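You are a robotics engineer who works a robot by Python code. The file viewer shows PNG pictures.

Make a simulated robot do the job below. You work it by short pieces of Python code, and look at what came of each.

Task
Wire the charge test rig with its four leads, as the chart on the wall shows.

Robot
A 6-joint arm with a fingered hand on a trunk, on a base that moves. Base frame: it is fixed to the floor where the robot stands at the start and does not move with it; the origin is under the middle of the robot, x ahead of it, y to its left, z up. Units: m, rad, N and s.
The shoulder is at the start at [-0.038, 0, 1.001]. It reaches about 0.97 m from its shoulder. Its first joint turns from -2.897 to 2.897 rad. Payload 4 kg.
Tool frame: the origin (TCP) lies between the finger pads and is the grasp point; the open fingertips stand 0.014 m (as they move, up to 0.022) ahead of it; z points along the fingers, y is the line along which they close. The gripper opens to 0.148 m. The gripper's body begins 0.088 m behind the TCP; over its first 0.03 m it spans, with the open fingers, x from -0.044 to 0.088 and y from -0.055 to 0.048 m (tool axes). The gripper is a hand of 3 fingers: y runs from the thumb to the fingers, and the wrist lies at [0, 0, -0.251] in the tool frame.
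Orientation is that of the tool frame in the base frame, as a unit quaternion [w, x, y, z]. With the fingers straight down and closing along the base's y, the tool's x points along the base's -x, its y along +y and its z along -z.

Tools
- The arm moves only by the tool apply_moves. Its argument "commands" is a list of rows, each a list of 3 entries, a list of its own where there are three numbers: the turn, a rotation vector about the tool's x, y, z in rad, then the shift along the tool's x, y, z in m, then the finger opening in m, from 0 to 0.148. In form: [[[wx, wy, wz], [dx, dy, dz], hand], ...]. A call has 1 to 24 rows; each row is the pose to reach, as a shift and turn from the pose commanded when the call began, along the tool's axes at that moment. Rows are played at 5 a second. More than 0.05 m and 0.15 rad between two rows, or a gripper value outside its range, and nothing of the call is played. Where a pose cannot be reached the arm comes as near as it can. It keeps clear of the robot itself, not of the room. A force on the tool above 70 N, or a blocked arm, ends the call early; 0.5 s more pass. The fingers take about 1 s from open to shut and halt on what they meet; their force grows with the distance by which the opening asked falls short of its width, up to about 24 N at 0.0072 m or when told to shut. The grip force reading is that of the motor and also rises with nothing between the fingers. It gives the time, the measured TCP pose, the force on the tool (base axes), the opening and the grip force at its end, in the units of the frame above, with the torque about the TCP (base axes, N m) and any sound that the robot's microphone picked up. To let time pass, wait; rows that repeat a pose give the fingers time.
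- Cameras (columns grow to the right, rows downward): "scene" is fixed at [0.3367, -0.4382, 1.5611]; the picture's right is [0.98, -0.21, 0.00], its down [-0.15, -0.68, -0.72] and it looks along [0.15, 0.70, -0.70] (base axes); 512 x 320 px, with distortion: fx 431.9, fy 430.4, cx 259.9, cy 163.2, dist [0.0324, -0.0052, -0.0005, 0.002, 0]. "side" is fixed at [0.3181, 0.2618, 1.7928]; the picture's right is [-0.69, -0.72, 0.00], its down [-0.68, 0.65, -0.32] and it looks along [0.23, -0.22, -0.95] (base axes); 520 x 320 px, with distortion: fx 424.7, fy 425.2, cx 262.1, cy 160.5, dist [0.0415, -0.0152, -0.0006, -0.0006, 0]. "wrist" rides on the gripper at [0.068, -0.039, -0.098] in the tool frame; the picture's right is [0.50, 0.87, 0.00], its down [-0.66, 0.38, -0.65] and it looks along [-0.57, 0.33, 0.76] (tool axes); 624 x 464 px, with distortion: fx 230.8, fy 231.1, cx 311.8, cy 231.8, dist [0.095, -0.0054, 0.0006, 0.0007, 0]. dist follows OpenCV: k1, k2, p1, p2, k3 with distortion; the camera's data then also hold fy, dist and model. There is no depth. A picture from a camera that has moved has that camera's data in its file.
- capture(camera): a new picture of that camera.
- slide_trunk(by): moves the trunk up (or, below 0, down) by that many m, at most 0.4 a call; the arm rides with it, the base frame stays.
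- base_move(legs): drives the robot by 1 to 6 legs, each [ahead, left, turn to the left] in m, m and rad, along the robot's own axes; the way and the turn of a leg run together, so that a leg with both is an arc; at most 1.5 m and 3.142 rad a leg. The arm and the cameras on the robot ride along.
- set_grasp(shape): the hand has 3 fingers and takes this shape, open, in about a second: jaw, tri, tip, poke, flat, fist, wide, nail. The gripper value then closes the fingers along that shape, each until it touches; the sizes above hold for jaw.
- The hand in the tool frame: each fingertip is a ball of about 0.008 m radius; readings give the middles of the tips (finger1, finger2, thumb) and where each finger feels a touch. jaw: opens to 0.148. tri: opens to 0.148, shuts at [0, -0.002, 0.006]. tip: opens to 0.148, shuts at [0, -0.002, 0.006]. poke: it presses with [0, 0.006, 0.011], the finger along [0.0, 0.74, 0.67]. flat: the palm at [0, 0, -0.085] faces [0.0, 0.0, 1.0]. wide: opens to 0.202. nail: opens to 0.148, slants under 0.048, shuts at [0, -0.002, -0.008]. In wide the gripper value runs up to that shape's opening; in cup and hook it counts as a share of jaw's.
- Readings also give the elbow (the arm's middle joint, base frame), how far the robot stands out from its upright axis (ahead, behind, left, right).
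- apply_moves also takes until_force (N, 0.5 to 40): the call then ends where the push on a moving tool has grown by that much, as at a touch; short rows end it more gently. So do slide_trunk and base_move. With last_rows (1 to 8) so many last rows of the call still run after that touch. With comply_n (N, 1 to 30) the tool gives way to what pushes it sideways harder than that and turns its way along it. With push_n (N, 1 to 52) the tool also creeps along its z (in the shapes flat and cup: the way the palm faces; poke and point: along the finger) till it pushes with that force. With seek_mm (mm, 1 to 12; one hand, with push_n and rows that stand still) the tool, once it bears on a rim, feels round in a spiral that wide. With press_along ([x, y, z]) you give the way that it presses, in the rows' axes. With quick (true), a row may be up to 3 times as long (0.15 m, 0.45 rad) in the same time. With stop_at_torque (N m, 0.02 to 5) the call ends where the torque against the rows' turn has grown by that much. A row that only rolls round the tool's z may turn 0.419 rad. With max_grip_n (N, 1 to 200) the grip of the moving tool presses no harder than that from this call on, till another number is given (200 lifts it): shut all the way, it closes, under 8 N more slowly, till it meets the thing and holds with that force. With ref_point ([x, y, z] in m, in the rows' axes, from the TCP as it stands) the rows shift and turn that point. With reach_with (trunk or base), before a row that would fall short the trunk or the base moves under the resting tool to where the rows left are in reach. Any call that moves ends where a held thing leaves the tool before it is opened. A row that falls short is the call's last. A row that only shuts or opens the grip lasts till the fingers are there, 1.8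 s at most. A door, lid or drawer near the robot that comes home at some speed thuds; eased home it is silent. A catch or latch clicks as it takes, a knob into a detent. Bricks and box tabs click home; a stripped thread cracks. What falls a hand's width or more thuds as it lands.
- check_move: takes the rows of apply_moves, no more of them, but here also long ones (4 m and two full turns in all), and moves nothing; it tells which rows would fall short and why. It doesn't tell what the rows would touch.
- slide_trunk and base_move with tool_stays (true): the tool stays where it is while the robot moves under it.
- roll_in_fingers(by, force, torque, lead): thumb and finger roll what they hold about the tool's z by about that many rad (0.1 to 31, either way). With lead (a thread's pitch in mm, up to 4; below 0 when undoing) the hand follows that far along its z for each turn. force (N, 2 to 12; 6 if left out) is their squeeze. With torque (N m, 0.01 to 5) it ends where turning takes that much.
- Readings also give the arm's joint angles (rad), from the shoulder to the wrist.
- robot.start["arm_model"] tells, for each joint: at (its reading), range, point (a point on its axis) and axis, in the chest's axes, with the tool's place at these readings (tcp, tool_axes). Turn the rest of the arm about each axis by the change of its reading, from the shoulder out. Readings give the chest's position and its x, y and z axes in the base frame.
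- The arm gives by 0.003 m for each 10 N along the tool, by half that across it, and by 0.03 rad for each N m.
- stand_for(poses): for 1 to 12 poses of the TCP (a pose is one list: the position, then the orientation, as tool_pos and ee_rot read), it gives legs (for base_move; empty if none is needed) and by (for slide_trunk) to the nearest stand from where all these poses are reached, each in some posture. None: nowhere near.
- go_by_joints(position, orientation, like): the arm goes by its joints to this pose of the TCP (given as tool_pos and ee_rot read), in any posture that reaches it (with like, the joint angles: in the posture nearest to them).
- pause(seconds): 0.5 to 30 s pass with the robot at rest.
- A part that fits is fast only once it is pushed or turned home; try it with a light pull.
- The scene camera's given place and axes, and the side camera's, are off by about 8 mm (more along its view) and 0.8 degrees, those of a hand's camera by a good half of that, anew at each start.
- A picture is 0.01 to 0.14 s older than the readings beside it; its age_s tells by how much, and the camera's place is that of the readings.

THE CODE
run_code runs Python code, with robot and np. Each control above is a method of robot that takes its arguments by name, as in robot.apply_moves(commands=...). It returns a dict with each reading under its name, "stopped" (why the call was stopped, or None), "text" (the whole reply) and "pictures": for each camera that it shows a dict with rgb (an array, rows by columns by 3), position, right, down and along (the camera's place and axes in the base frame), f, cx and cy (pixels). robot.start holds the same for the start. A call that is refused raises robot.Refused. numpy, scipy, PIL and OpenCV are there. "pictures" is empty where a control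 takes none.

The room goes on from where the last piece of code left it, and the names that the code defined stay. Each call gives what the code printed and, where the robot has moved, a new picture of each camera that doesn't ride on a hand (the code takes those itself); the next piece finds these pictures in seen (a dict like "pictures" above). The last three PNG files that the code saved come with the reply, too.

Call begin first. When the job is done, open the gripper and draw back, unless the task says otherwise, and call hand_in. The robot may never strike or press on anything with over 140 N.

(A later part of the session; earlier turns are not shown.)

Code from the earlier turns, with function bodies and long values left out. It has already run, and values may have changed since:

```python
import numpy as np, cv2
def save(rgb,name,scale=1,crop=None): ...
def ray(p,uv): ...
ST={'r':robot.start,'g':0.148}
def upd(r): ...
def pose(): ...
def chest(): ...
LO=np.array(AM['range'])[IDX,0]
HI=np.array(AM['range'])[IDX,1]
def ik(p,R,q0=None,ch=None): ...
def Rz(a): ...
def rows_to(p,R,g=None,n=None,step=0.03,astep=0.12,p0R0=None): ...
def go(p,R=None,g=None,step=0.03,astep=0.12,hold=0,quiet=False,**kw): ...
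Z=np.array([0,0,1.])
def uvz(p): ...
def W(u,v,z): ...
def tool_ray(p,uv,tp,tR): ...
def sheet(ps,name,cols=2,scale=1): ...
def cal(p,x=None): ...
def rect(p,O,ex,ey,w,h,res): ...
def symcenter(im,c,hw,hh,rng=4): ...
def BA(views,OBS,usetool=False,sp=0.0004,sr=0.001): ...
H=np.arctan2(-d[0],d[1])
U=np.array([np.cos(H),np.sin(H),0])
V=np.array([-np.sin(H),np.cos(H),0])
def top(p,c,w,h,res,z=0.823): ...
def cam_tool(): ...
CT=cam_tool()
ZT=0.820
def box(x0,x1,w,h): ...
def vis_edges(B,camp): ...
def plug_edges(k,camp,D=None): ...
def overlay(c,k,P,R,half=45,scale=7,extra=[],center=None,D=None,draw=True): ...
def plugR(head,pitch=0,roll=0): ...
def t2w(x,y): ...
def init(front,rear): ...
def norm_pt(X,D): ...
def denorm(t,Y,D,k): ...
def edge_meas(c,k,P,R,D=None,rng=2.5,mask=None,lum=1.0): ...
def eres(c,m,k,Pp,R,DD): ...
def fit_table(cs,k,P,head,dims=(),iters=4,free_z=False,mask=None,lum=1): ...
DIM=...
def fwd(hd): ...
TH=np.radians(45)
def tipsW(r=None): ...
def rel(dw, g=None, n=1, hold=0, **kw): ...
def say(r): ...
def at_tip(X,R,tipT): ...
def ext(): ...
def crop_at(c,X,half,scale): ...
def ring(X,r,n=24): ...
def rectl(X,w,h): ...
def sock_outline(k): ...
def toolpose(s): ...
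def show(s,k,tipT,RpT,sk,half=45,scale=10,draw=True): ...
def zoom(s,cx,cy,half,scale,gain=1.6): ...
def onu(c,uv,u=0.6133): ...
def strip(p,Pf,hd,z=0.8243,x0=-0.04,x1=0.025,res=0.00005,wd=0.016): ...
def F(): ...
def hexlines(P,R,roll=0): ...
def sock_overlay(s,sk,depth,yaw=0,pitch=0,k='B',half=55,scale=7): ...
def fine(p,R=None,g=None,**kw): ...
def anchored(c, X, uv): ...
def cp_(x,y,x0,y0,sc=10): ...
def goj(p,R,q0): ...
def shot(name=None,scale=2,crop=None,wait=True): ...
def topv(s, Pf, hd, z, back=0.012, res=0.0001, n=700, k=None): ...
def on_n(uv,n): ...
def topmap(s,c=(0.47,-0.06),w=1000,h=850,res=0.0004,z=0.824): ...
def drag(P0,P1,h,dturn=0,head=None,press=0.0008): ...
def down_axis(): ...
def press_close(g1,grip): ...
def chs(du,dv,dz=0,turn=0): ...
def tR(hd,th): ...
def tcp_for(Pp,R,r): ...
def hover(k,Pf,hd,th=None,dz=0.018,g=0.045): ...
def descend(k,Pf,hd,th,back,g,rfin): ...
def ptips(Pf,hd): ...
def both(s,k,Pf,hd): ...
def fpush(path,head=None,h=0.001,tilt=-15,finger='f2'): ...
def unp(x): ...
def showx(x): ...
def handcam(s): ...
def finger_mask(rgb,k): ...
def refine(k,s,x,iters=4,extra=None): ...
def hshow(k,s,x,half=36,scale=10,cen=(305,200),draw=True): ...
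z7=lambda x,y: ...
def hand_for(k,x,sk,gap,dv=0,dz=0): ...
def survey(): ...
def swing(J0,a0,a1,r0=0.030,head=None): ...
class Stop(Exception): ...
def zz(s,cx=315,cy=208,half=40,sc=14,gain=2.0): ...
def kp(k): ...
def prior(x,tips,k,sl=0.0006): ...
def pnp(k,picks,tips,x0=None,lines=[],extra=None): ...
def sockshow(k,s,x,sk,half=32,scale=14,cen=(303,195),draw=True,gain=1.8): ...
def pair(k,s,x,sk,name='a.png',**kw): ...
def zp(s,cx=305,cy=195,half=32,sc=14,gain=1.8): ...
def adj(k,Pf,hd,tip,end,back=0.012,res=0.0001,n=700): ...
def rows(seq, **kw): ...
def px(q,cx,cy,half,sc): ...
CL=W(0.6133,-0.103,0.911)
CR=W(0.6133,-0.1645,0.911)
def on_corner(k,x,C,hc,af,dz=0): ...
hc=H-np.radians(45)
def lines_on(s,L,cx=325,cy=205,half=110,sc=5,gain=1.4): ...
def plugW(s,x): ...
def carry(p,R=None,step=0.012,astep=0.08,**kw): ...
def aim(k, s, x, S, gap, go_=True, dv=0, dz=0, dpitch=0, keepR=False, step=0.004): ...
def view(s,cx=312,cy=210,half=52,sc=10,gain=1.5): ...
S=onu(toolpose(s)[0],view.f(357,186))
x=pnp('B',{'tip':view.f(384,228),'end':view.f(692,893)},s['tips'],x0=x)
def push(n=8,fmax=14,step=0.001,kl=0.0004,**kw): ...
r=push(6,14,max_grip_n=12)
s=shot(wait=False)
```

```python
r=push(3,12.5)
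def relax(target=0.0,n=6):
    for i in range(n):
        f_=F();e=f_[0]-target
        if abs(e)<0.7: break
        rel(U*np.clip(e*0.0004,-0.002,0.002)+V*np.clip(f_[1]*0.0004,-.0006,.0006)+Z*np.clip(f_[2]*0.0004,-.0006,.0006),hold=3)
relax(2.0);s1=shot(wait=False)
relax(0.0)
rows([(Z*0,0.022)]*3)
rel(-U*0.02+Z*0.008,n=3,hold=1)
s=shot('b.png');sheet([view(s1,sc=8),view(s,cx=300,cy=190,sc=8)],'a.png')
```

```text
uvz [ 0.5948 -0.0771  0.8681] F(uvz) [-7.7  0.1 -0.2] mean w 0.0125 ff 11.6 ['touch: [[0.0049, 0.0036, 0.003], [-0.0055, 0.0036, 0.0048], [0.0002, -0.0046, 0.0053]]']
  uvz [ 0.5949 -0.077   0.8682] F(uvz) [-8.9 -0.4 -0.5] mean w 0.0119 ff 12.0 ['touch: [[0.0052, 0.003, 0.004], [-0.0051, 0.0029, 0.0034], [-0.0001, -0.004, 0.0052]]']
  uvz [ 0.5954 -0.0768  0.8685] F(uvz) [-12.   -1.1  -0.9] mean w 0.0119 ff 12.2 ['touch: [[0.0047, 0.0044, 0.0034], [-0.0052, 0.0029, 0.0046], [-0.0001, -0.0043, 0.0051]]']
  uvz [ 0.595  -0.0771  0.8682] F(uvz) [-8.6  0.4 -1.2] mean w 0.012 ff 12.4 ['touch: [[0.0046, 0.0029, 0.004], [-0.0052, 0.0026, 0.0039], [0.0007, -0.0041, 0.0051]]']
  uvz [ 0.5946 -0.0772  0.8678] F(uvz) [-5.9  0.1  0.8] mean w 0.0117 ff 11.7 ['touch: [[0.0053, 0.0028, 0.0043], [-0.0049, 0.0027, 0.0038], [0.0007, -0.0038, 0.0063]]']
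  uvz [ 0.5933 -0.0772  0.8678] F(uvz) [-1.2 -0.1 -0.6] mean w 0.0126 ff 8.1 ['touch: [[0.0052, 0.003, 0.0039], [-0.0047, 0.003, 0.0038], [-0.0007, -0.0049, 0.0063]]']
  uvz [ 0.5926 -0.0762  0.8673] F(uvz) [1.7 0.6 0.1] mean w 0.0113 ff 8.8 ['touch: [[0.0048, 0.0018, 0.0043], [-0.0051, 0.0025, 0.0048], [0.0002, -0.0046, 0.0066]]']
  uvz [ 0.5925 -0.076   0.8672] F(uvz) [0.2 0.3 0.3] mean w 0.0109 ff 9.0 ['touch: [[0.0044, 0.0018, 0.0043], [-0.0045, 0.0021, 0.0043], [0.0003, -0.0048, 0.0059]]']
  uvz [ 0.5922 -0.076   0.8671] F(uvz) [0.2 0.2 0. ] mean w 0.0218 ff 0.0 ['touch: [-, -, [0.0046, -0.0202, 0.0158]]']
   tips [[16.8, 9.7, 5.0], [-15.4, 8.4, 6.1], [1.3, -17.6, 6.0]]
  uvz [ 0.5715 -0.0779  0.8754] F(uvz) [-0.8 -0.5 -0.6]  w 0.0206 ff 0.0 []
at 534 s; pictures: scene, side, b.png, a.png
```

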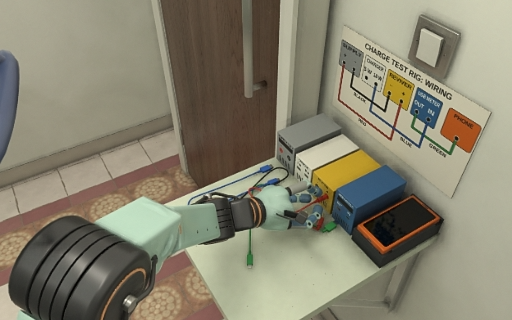

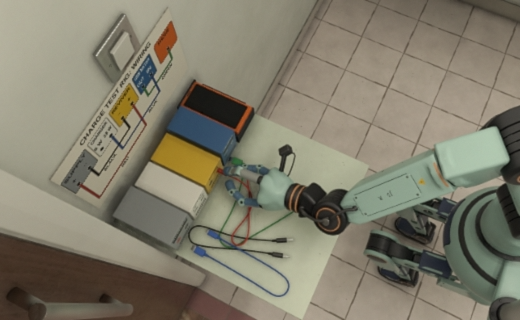

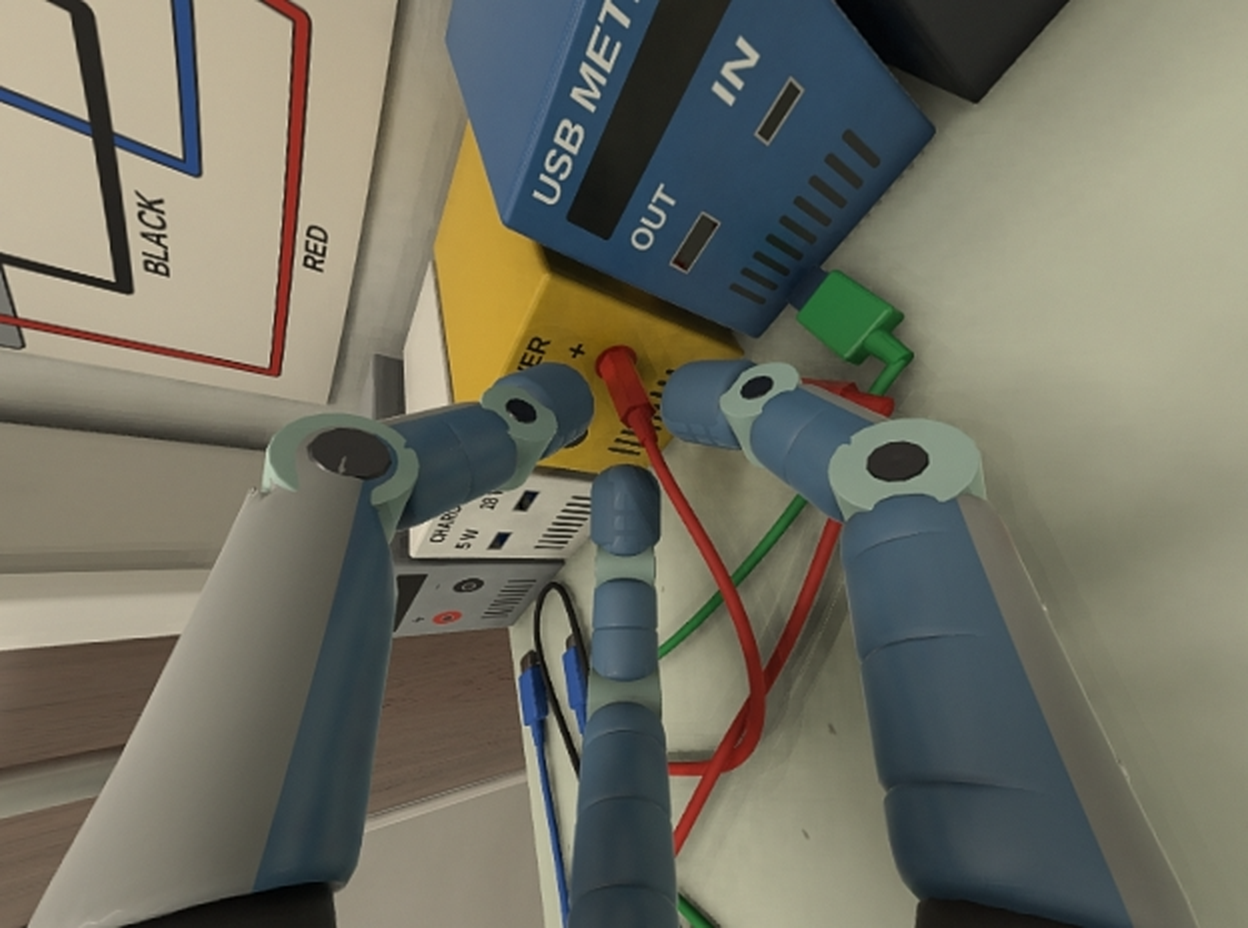

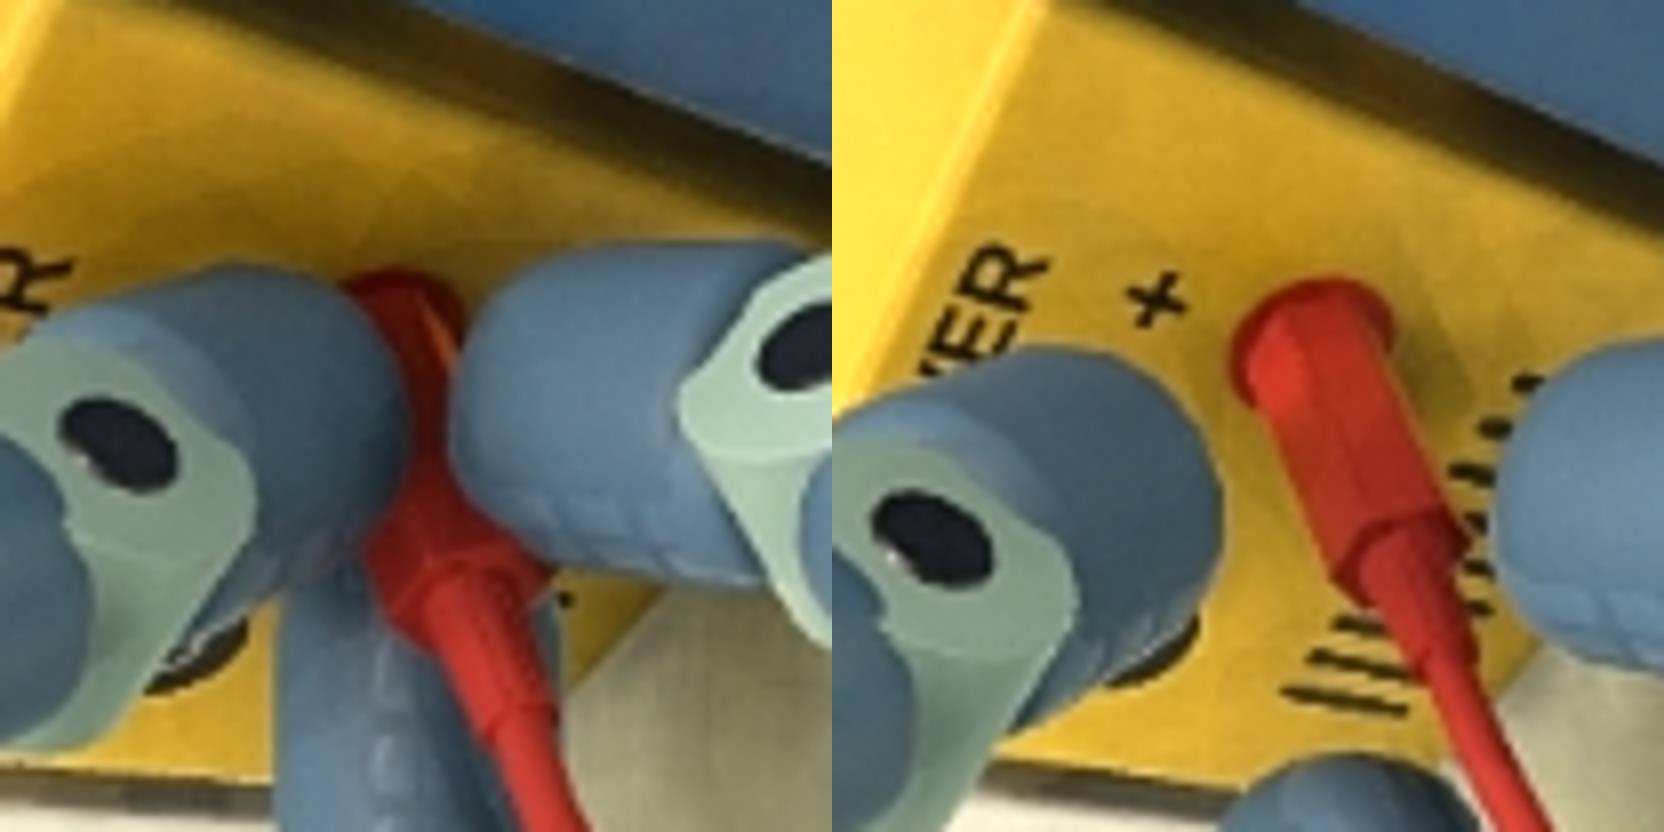

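```python
rel(Z*0.03-U*0.01,n=3)
p0,R0=pose();go(p0+Z*0.04-U*0.03,tR(H,np.radians(45)),quiet=True)
sv=survey()
```

```text
uvz [ 0.5623 -0.0762  0.9055] F(uvz) [ 0.2  0.  -0.4]  w 0.0206 ff 0.0 []
at 542 s; pictures: scene, side, a.png
```

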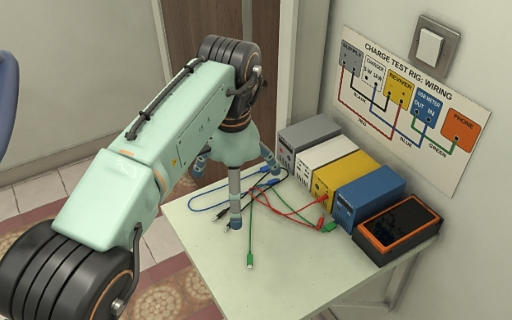

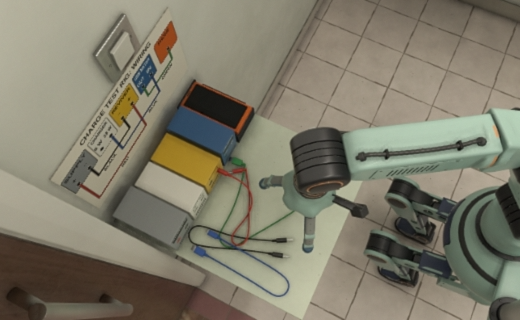

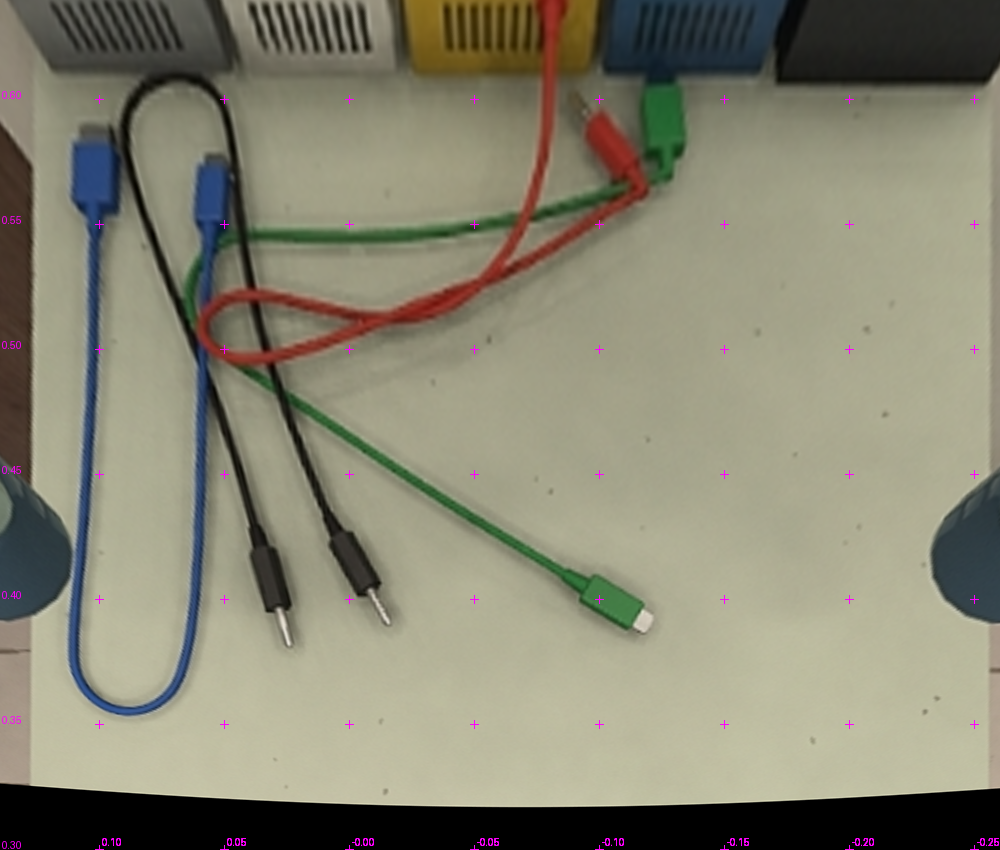

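```python
J0=np.array([0.568,-0.127])
arc=[tuple(J0+0.030*np.array([np.cos(np.radians(a_)),np.sin(np.radians(a_))])) for a_ in (35,15,-5,-25,-42)]
fpush(arc+[(0.545,-0.150)],finger='thumb')
sv=survey()
```

```text
(array([-0.3375,  0.6615,  0.    ,  0.6889,  0.0068,  1.8062, -2.7975]), 4.434705822158026e-08)
  uvz [ 0.5162 -0.11    0.8577] F(uvz) [-0.2 -0.2 -0.4]  w 0.1471 ff 0.1 []
  uvz [ 0.5198 -0.1196  0.8576] F(uvz) [-0.7 -0.9  0.3]  w 0.1471 ff 0.1 []
  uvz [ 0.5207 -0.1302  0.8594] F(uvz) [ 0.2 -0.7 -0.5]  w 0.1471 ff 0.0 []
  uvz [ 0.5205 -0.1409  0.8578] F(uvz) [0.9 0.  0. ]  w 0.1471 ff 0.0 []
  uvz [ 0.5147 -0.1481  0.8585] F(uvz) [0.6 0.5 0.2]  w 0.1471 ff 0.0 []
  uvz [ 0.4683 -0.1519  0.8577] F(uvz) [-0.  -0.6 -0.5]  w 0.1471 ff 0.1 []
  uvz [ 0.4689 -0.1508  0.8982] F(uvz) [-0.3 -0.5 -0.1]  w 0.1471 ff 0.0 []
at 563 s; pictures: scene, side, a.png
```

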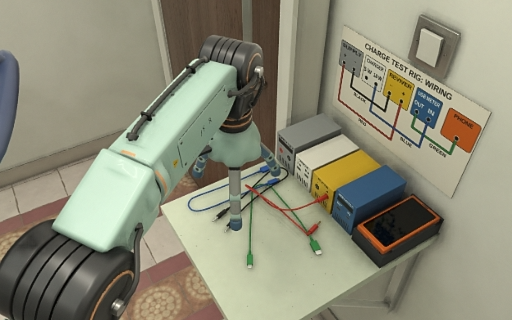

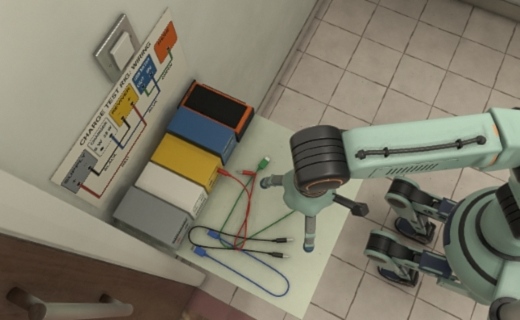

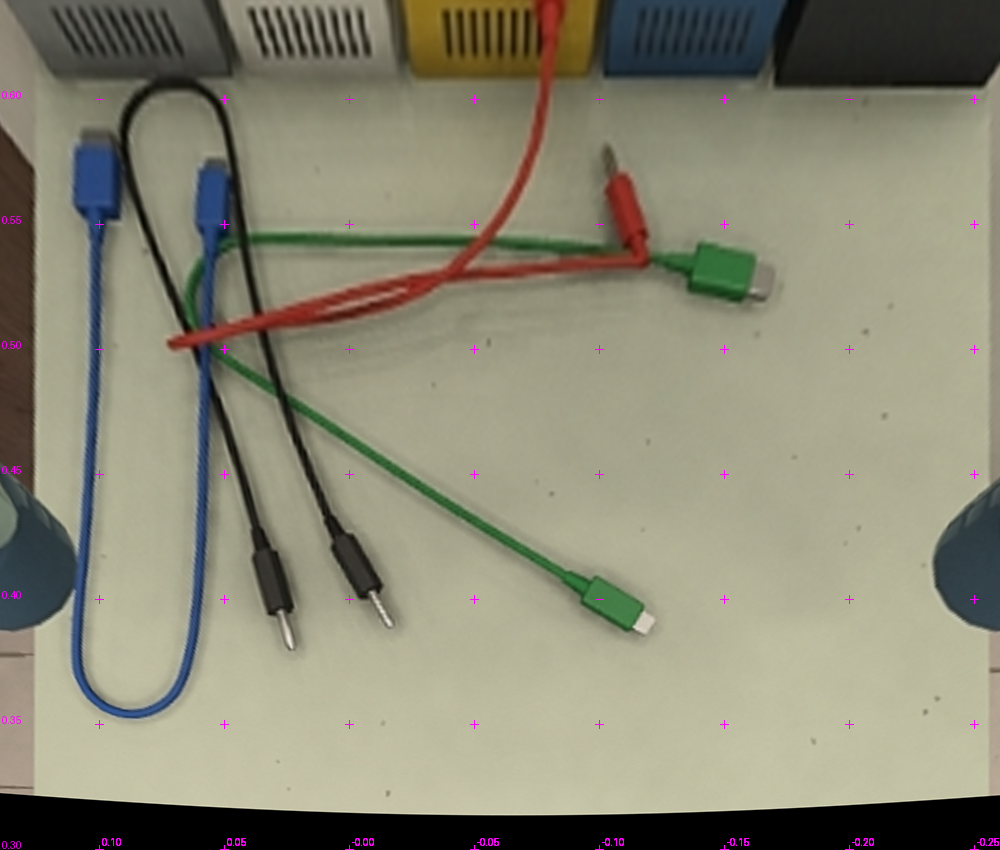

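```python
for nm,q,pl in [('thumb knuckle',(385/2,460/2),0.011),('thumb distal',(550/2,428/2),0.008)]:
    o,d=ray(CT,q);print(nm,o+d*(pl-o[0])/d[0])
fpush([(0.555,-0.137),(0.485,-0.135)],finger='thumb')
sv=survey()
```

```text
thumb knuckle [ 0.011  -0.0452 -0.0413]
thumb distal [ 0.008  -0.0229 -0.0149]
(array([-0.313 ,  0.4682,  0.    ,  1.0428,  0.0063,  1.6457, -2.8232]), 1.466987442015479e-09)
  uvz [ 0.4763 -0.137   0.8584] F(uvz) [-0.1  0.4  0.7]  w 0.1471 ff 0.0 []
  uvz [ 0.4073 -0.1351  0.8587] F(uvz) [-0.6  0.   0.7]  w 0.1472 ff 0.0 []
  uvz [ 0.4064 -0.134   0.8971] F(uvz) [-1.1  0.4  0. ]  w 0.1472 ff 0.2 []
at 581 s; pictures: scene, side, a.png
```

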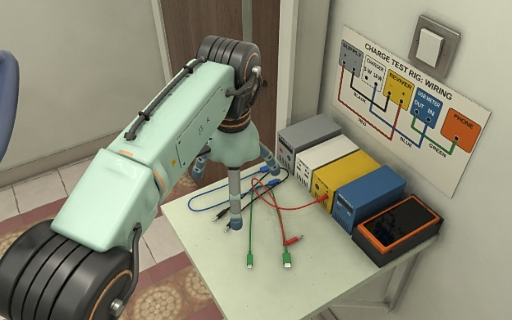

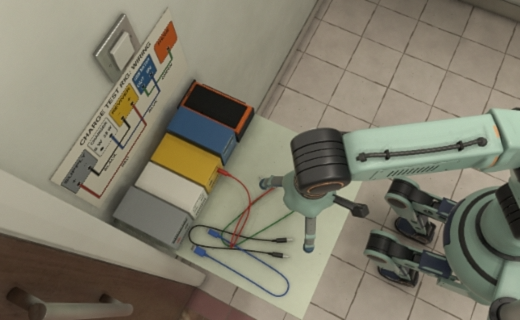

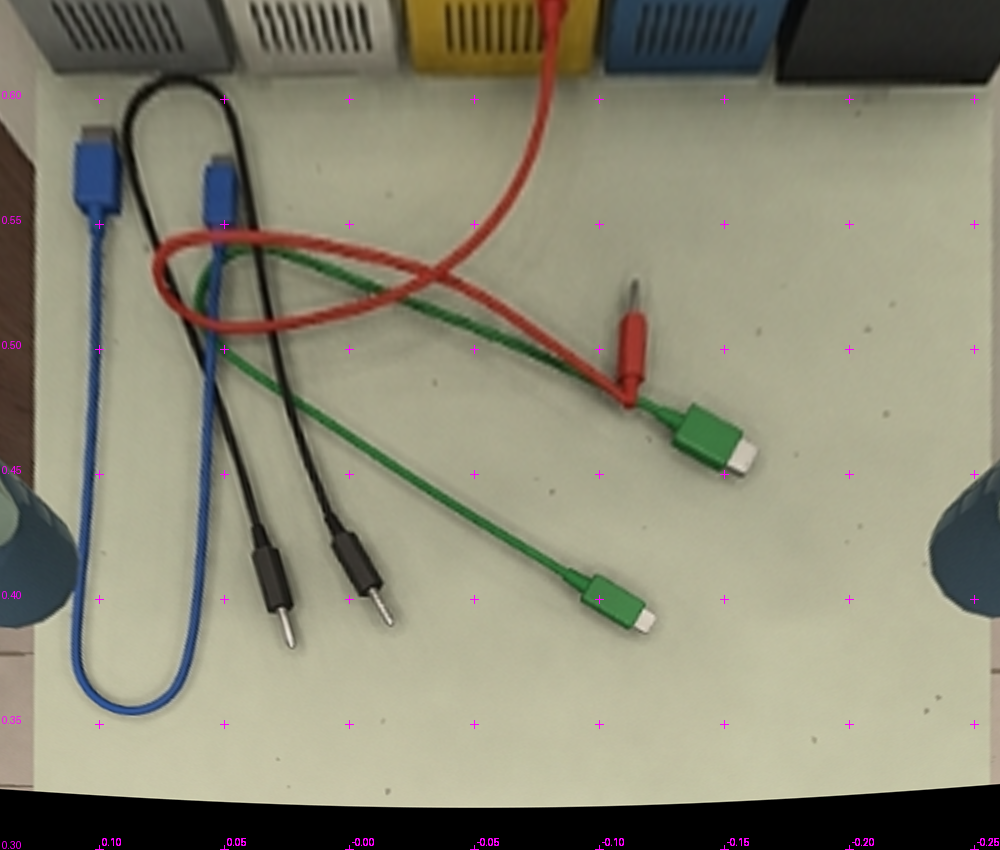

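```python
Pf=topmap.f(733,449);hd=H+np.radians(-122)
print(LO,HI)
for th in (45,42,40):
    R=tR(hd,np.radians(th));pin=Pf-fwd(hd)*0.019;pin[2]=ZT+0.0105
    T=tcp_for(pin,R,0.0135);print(th,ik(T,R),ik(T+Z*0.06,R))
```

```text
[-2.8623 -1.4661  0.0349 -2.8623 -2.0071 -3.002 ] [2.8623 2.0595 2.5656 2.8623 2.0071 3.002 ]
45 (array([-0.5176,  0.7254,  0.    ,  0.8389, -0.5076,  2.0071, -0.5376]), 0.02165953810604355) (array([-0.5313,  0.6106,  0.    ,  0.8972, -0.5254,  2.0071, -0.5595]), 0.04443807812906879)
42 (array([-0.5105,  0.7266,  0.    ,  0.8091, -0.4838,  2.0071, -0.5443]), 0.012301246668827984) (array([-0.5244,  0.6104,  0.    ,  0.8693, -0.5001,  2.0071, -0.5637]), 0.03519098527071703)
40 (array([-0.5055,  0.7278,  0.    ,  0.7887, -0.4678,  2.0071, -0.5491]), 0.006094797653716399) (array([-0.5195,  0.6106,  0.    ,  0.8504, -0.483 ,  2.0071, -0.5669]), 0.029044464655906613)
at 581 s; pictures: none, as the robot has not moved
```

```python
upd(robot.slide_trunk(by=0.15))
print(ST['r']['chest position'],ST['r']['chest axes'],ST['r']['joint angles'],uvz(pose()[0]))
R=tR(hd,TH);T=tcp_for(pin,R,0.0135);print(ik(T,R),ik(T+Z*0.06,R))
q0=np.array([-0.546,0.25,0,1.916,-2.211,0.688,-0.74])
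for th in (45,55,65,75):
    print(th,ik(W(0.59,-0.118,0.868),tR(H,np.radians(th)),q0))
print(ik(W(0.613,-0.102,0.928),tR(hc,TH)))
```

```text
[0.0035, -0.3253, 1.022] [[0.9225, 0.3357, -0.1903], [-0.342, 0.9397, 0.0], [0.1788, 0.0651, 0.9817]] [-0.56, 0.278, 0.0, 1.058, -0.11, 1.644, -0.506] [ 0.4005 -0.0596  1.1488]
(array([-0.4653,  1.1576,  0.    ,  0.5017, -0.4885,  1.993 , -0.5615]), 4.158186469518093e-12) (array([-0.4738,  1.0229,  0.    ,  0.6043, -0.4938,  2.0071, -0.5709]), 0.007802984999099973)
45 (array([-0.3739,  0.5144,  0.    ,  1.7284, -1.7058,  0.314 , -1.2088]), 9.473859911281653e-14)
55 (array([-0.39  ,  0.5314,  0.    ,  1.8337, -2.3039,  0.492 , -0.6055]), 1.899735198136685e-09)
65 (array([-0.4015,  0.5802,  0.    ,  1.9025, -2.5381,  0.7418, -0.3651]), 4.9205878046351835e-09)
75 (array([-0.4074,  0.6566,  0.    ,  1.9324, -2.6469,  1.001 , -0.2513]), 1.619350750072332e-11)
(array([-0.5464,  0.7645,  0.    ,  1.0565, -0.9721,  1.1472, -1.3993]), 8.998722865431821e-14)
at 584 s; pictures: scene, side
```

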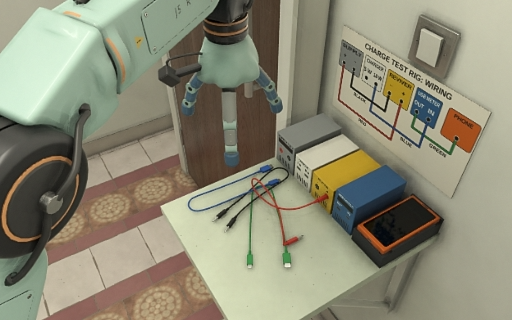

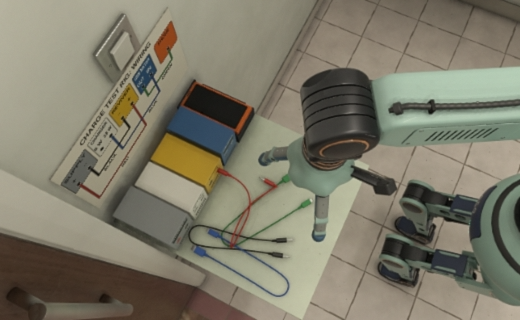

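```python
go(W(0.46,-0.10,0.97),tR(hd+0.2,np.radians(15)),g=0.06,quiet=True)
s=hover('A',Pf,hd,th=np.radians(38))
Pf,hd,_=fit_table([toolpose(s)[0]],'A',Pf,hd,lum=0)
sheet(both(s,'A',Pf,hd),'a.png');save(s['rgb'],'b.png',2)
```

```text
[-0.452, 1.051, 0.0, 0.609, -0.424, 1.881, -0.545]
A uvz [ 0.4601 -0.1527  0.8238] head-H -121.1 {} n 60 med 0.42
at 589 s; pictures: scene, side, a.png, b.png
```

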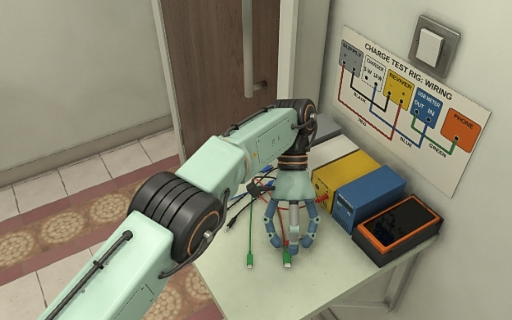

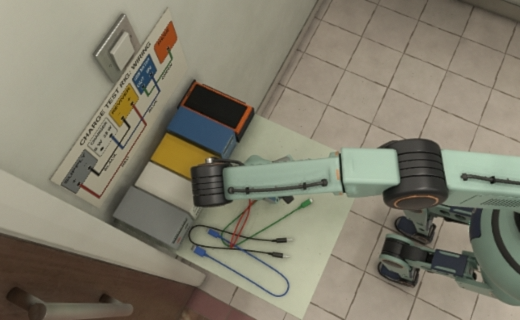

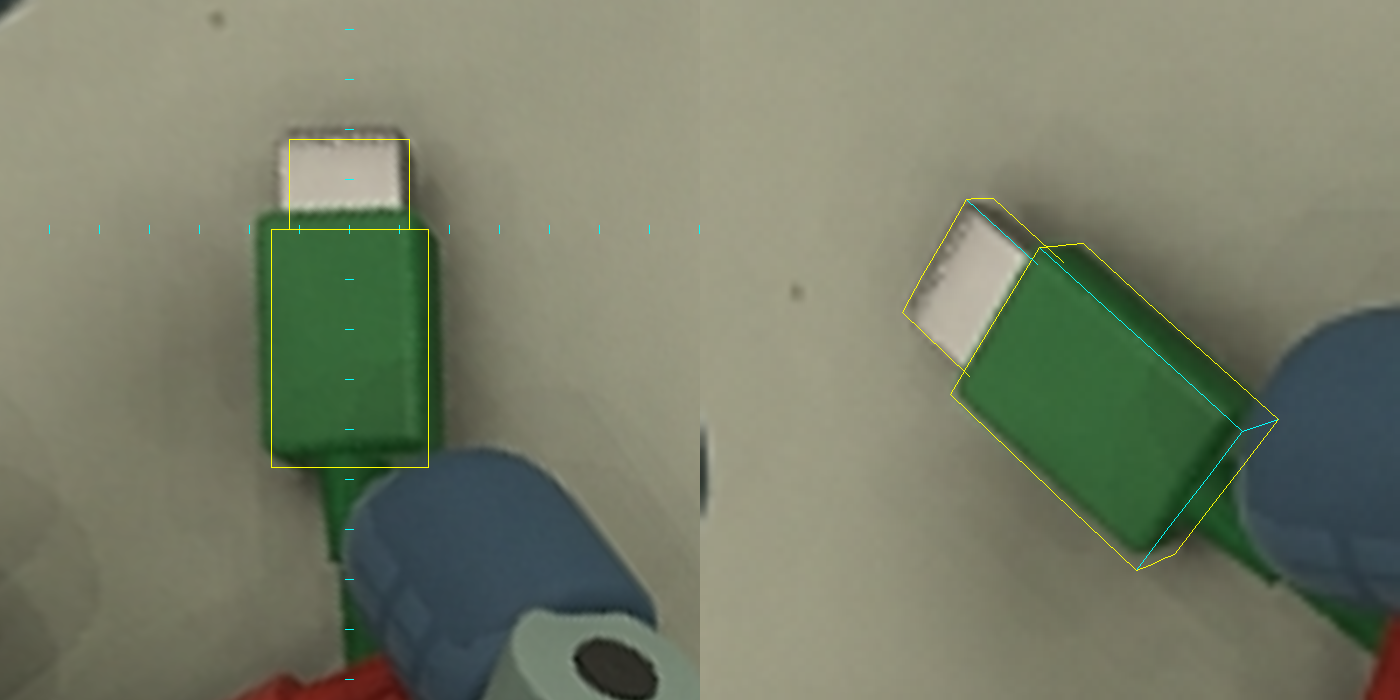

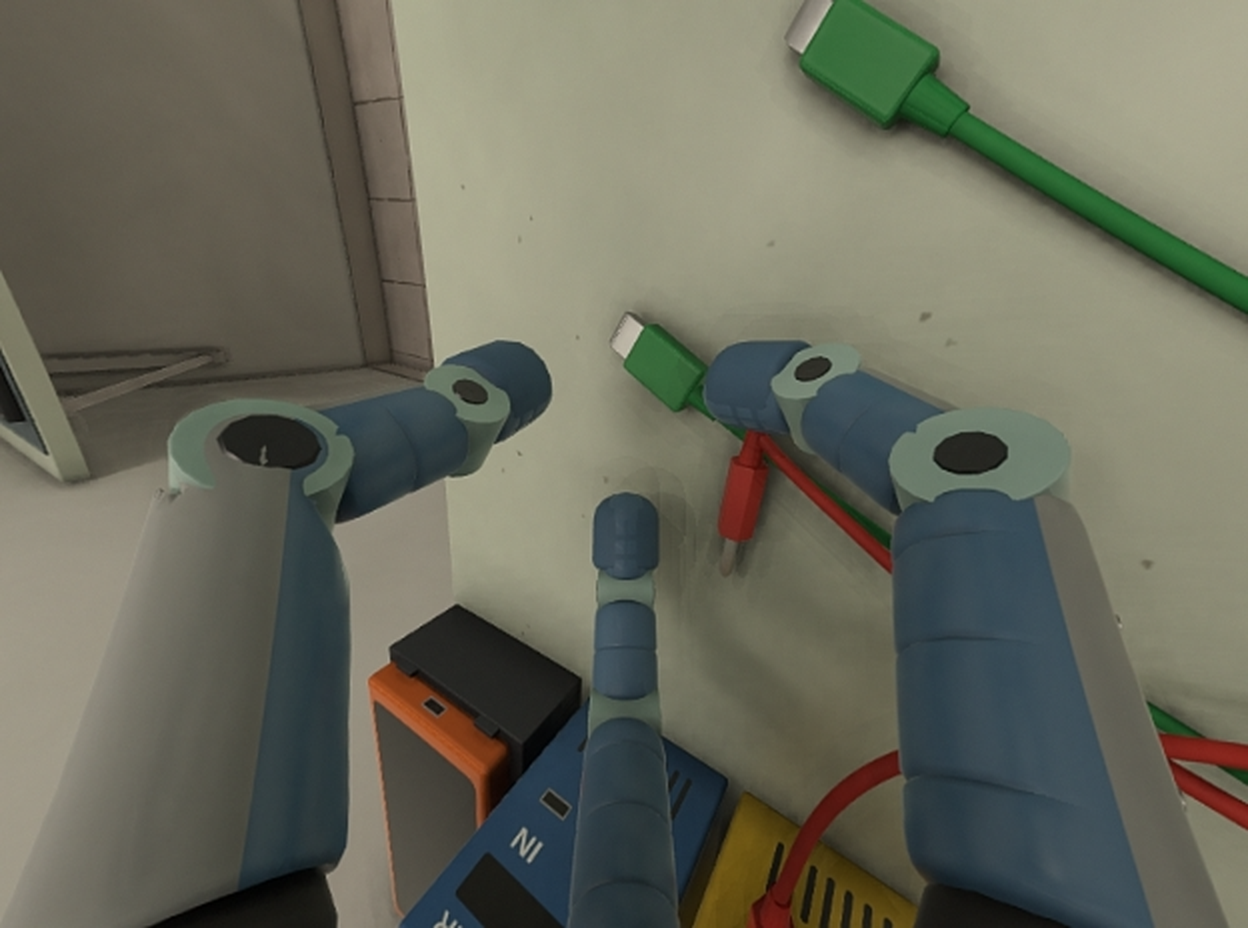

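```python
s=descend('A',Pf,hd,np.radians(43.5),0.018,0.024,0.0135)
s0=s
rows([(-Z*0.0006,0.020),(-Z*0.0012,0.016),(-Z*0.0012,0.012),(-Z*0.0012,0.012)],max_grip_n=7)
ptips(Pf,hd)
s1=shot(wait=False)
rows([(Z*0.004,0.012),(Z*0.008,0.012),(Z*0.012,0.012)])
s=shot(wait=False)
sheet([view(s0,sc=6),view(s1,sc=6),view(s,sc=6)],'a.png')
```

```text
! ["stopped in row 10: the force on the tool changed by as much as was asked; the commanded pose now lies on the row's line, as far along as the tool got"]
  uvz [ 0.4693 -0.1365  0.8397] F(uvz) [ 0.4 -0.2  0.8] mean w 0.0242 ff 0.0 ['touch: [[0.0138, 0.0148, 0.015], -, -]']
  tips in plug frame mm [[-21.6, -18.1, 8.3], [-21.4, 17.0, 9.0], [0.0, -0.6, 29.0]]
  uvz [ 0.4688 -0.1381  0.8384] F(uvz) [0.1 0.2 0.3] mean w 0.0209 ff 7.1 ['touch: [[0.0078, 0.0067, 0.0038], [-0.0083, 0.0075, 0.006], -]']
   tips [[13.8, 4.5, 3.3], [-14.2, 5.0, 3.4], [-0.2, -11.6, 3.6]]
  tips in plug frame mm [[-18.0, -13.8, 12.9], [-18.3, 14.2, 12.5], [-6.1, 0.1, 23.7]]
  uvz [ 0.4679 -0.1379  0.8511] F(uvz) [ 0.2  0.3 -0.6]  w 0.0209 ff 7.0 ['touch: [[0.0077, 0.0064, 0.0039], [-0.0089, 0.007, 0.0063], -]']
   tips [[13.8, 4.5, 3.3], [-14.2, 5.0, 3.4], [-0.2, -11.6, 3.6]]
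at 605 s; pictures: scene, side, a.png
```

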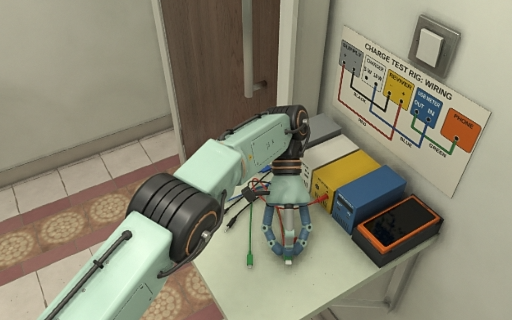

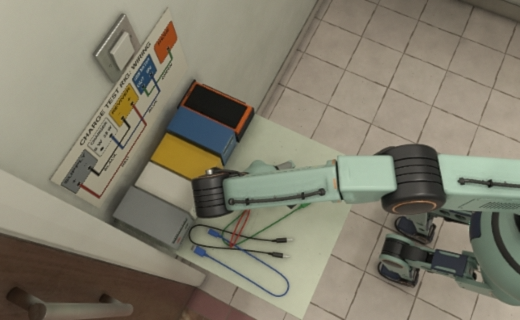

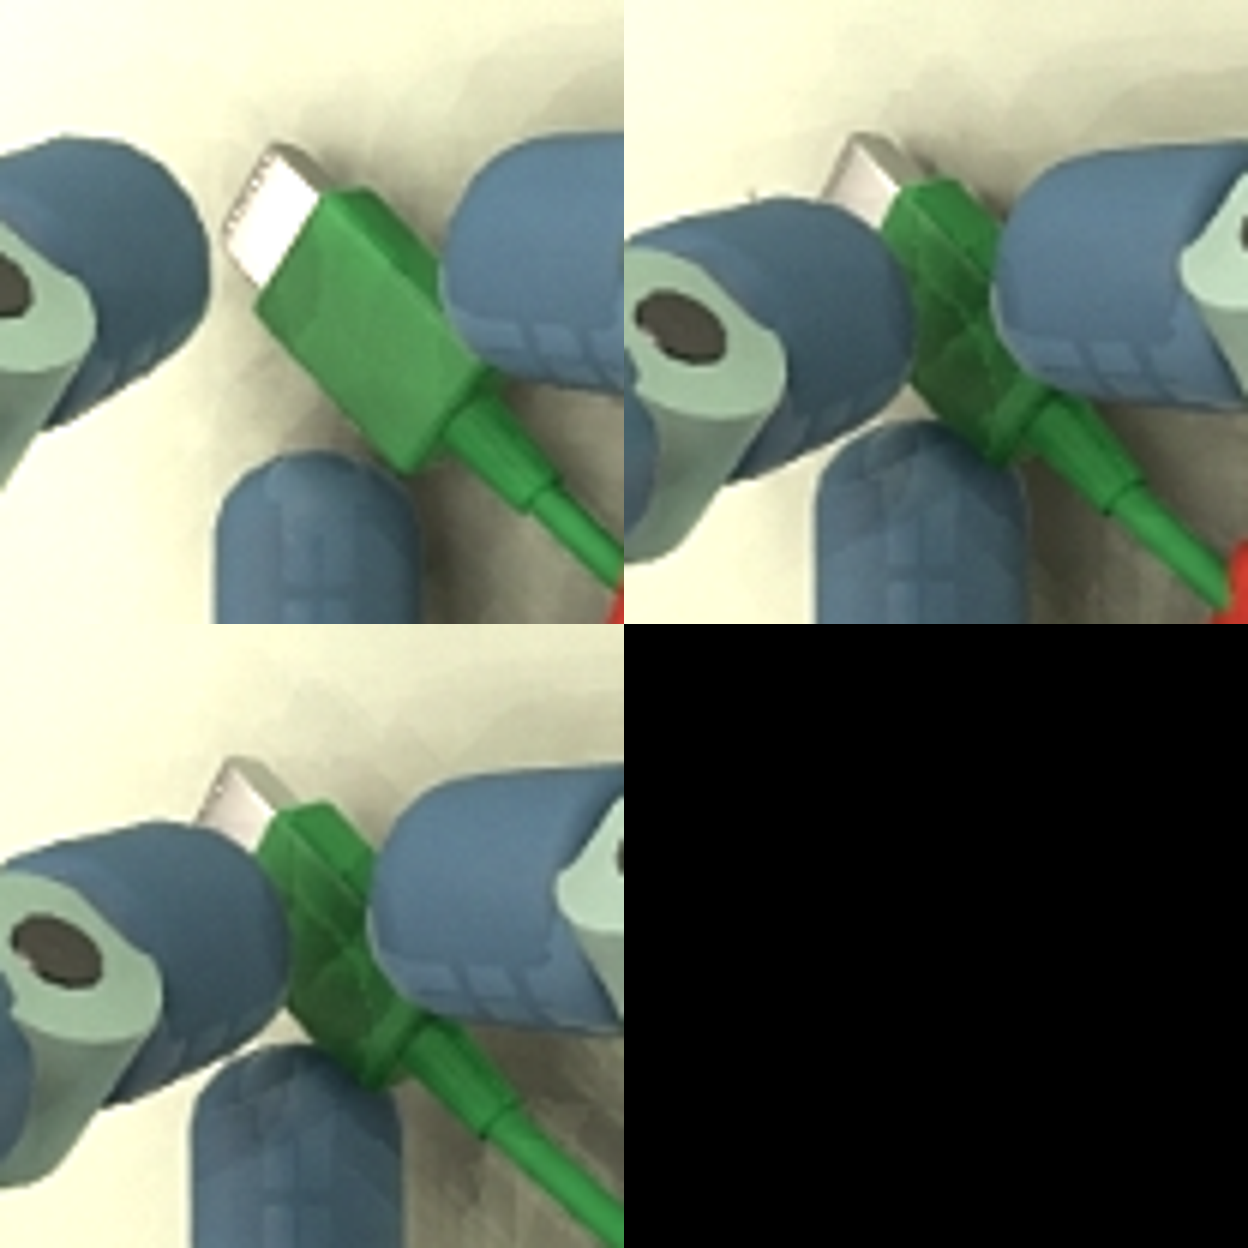

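```python
vf=lambda a,b:px((a,b),312,210,52,6)
x=pnp('A',{'sr':vf(228,141),'br':vf(284,192),'rl':vf(372,458),'end':vf(503,501)},s['tips'],x0=np.array([0.02,0,-0.012,0,0,0]))
save(hshow('A',s,x,half=50,scale=9,cen=(315,210)),'c.png')
p,R=on_corner('A',x,CL,hc,0.024,0.010)
p0,R0=pose()
carry(p0+Z*0.025,Rz(np.radians(15))@R0,step=0.008)
carry(p-fwd(hc)*0.045+Z*0.008,R,step=0.012)
carry(p,R,step=0.012)
s=shot('b.png');say(ST['r'])
def cshow(k,s,x,C):
    Pw,Rw=plugW(s,x);print('  corner in plug frame',((C-Pw)@Rw*1000).round(1),'pitch/roll',np.degrees([np.arcsin(Rw[2,0]),np.arcsin(Rw[2,1])]).round(1))
    L=[(CL,CR),(CL,CL+U*0.12),(CR,CR+U*0.12),(Pw+Rw[:,0]*DIM[k]['ml'],Pw-Rw[:,0]*(DIM[k]['L']+0.01))]
    view.f=lambda *q:px(q,315,205,60,9)
    return lines_on(s,L,cx=315,cy=205,half=60,sc=9)
save(cshow('A',s,x,CL),'a.png')
```

```text
plug in hand: front face fwd/left/up mm [ 20.6   1.4 -15. ] yaw,pitch,roll deg [  1.9  -3.2 -12.5]
  res [ 0.8 -1.4 -1.  -0.9  0.8  3.8 -0.1 -2.   1.5  0.4 -0.1 -0.7]
  sd [0.4 0.5 0.7 1.2 2.1 3.8]
  uvz [ 0.6152 -0.107   0.939 ] F(uvz) [ 0.3 -0.1  0. ] mean w 0.0175 ff 7.2 ['touch: [[0.008, 0.0073, 0.0094], [-0.0083, 0.0061, 0.0131], -]']
  corner in plug frame [-23.9   4.4 -14.7] pitch/roll [ -3.  -12.4]
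at 613 s; pictures: scene, side, c.png, b.png, a.png
```

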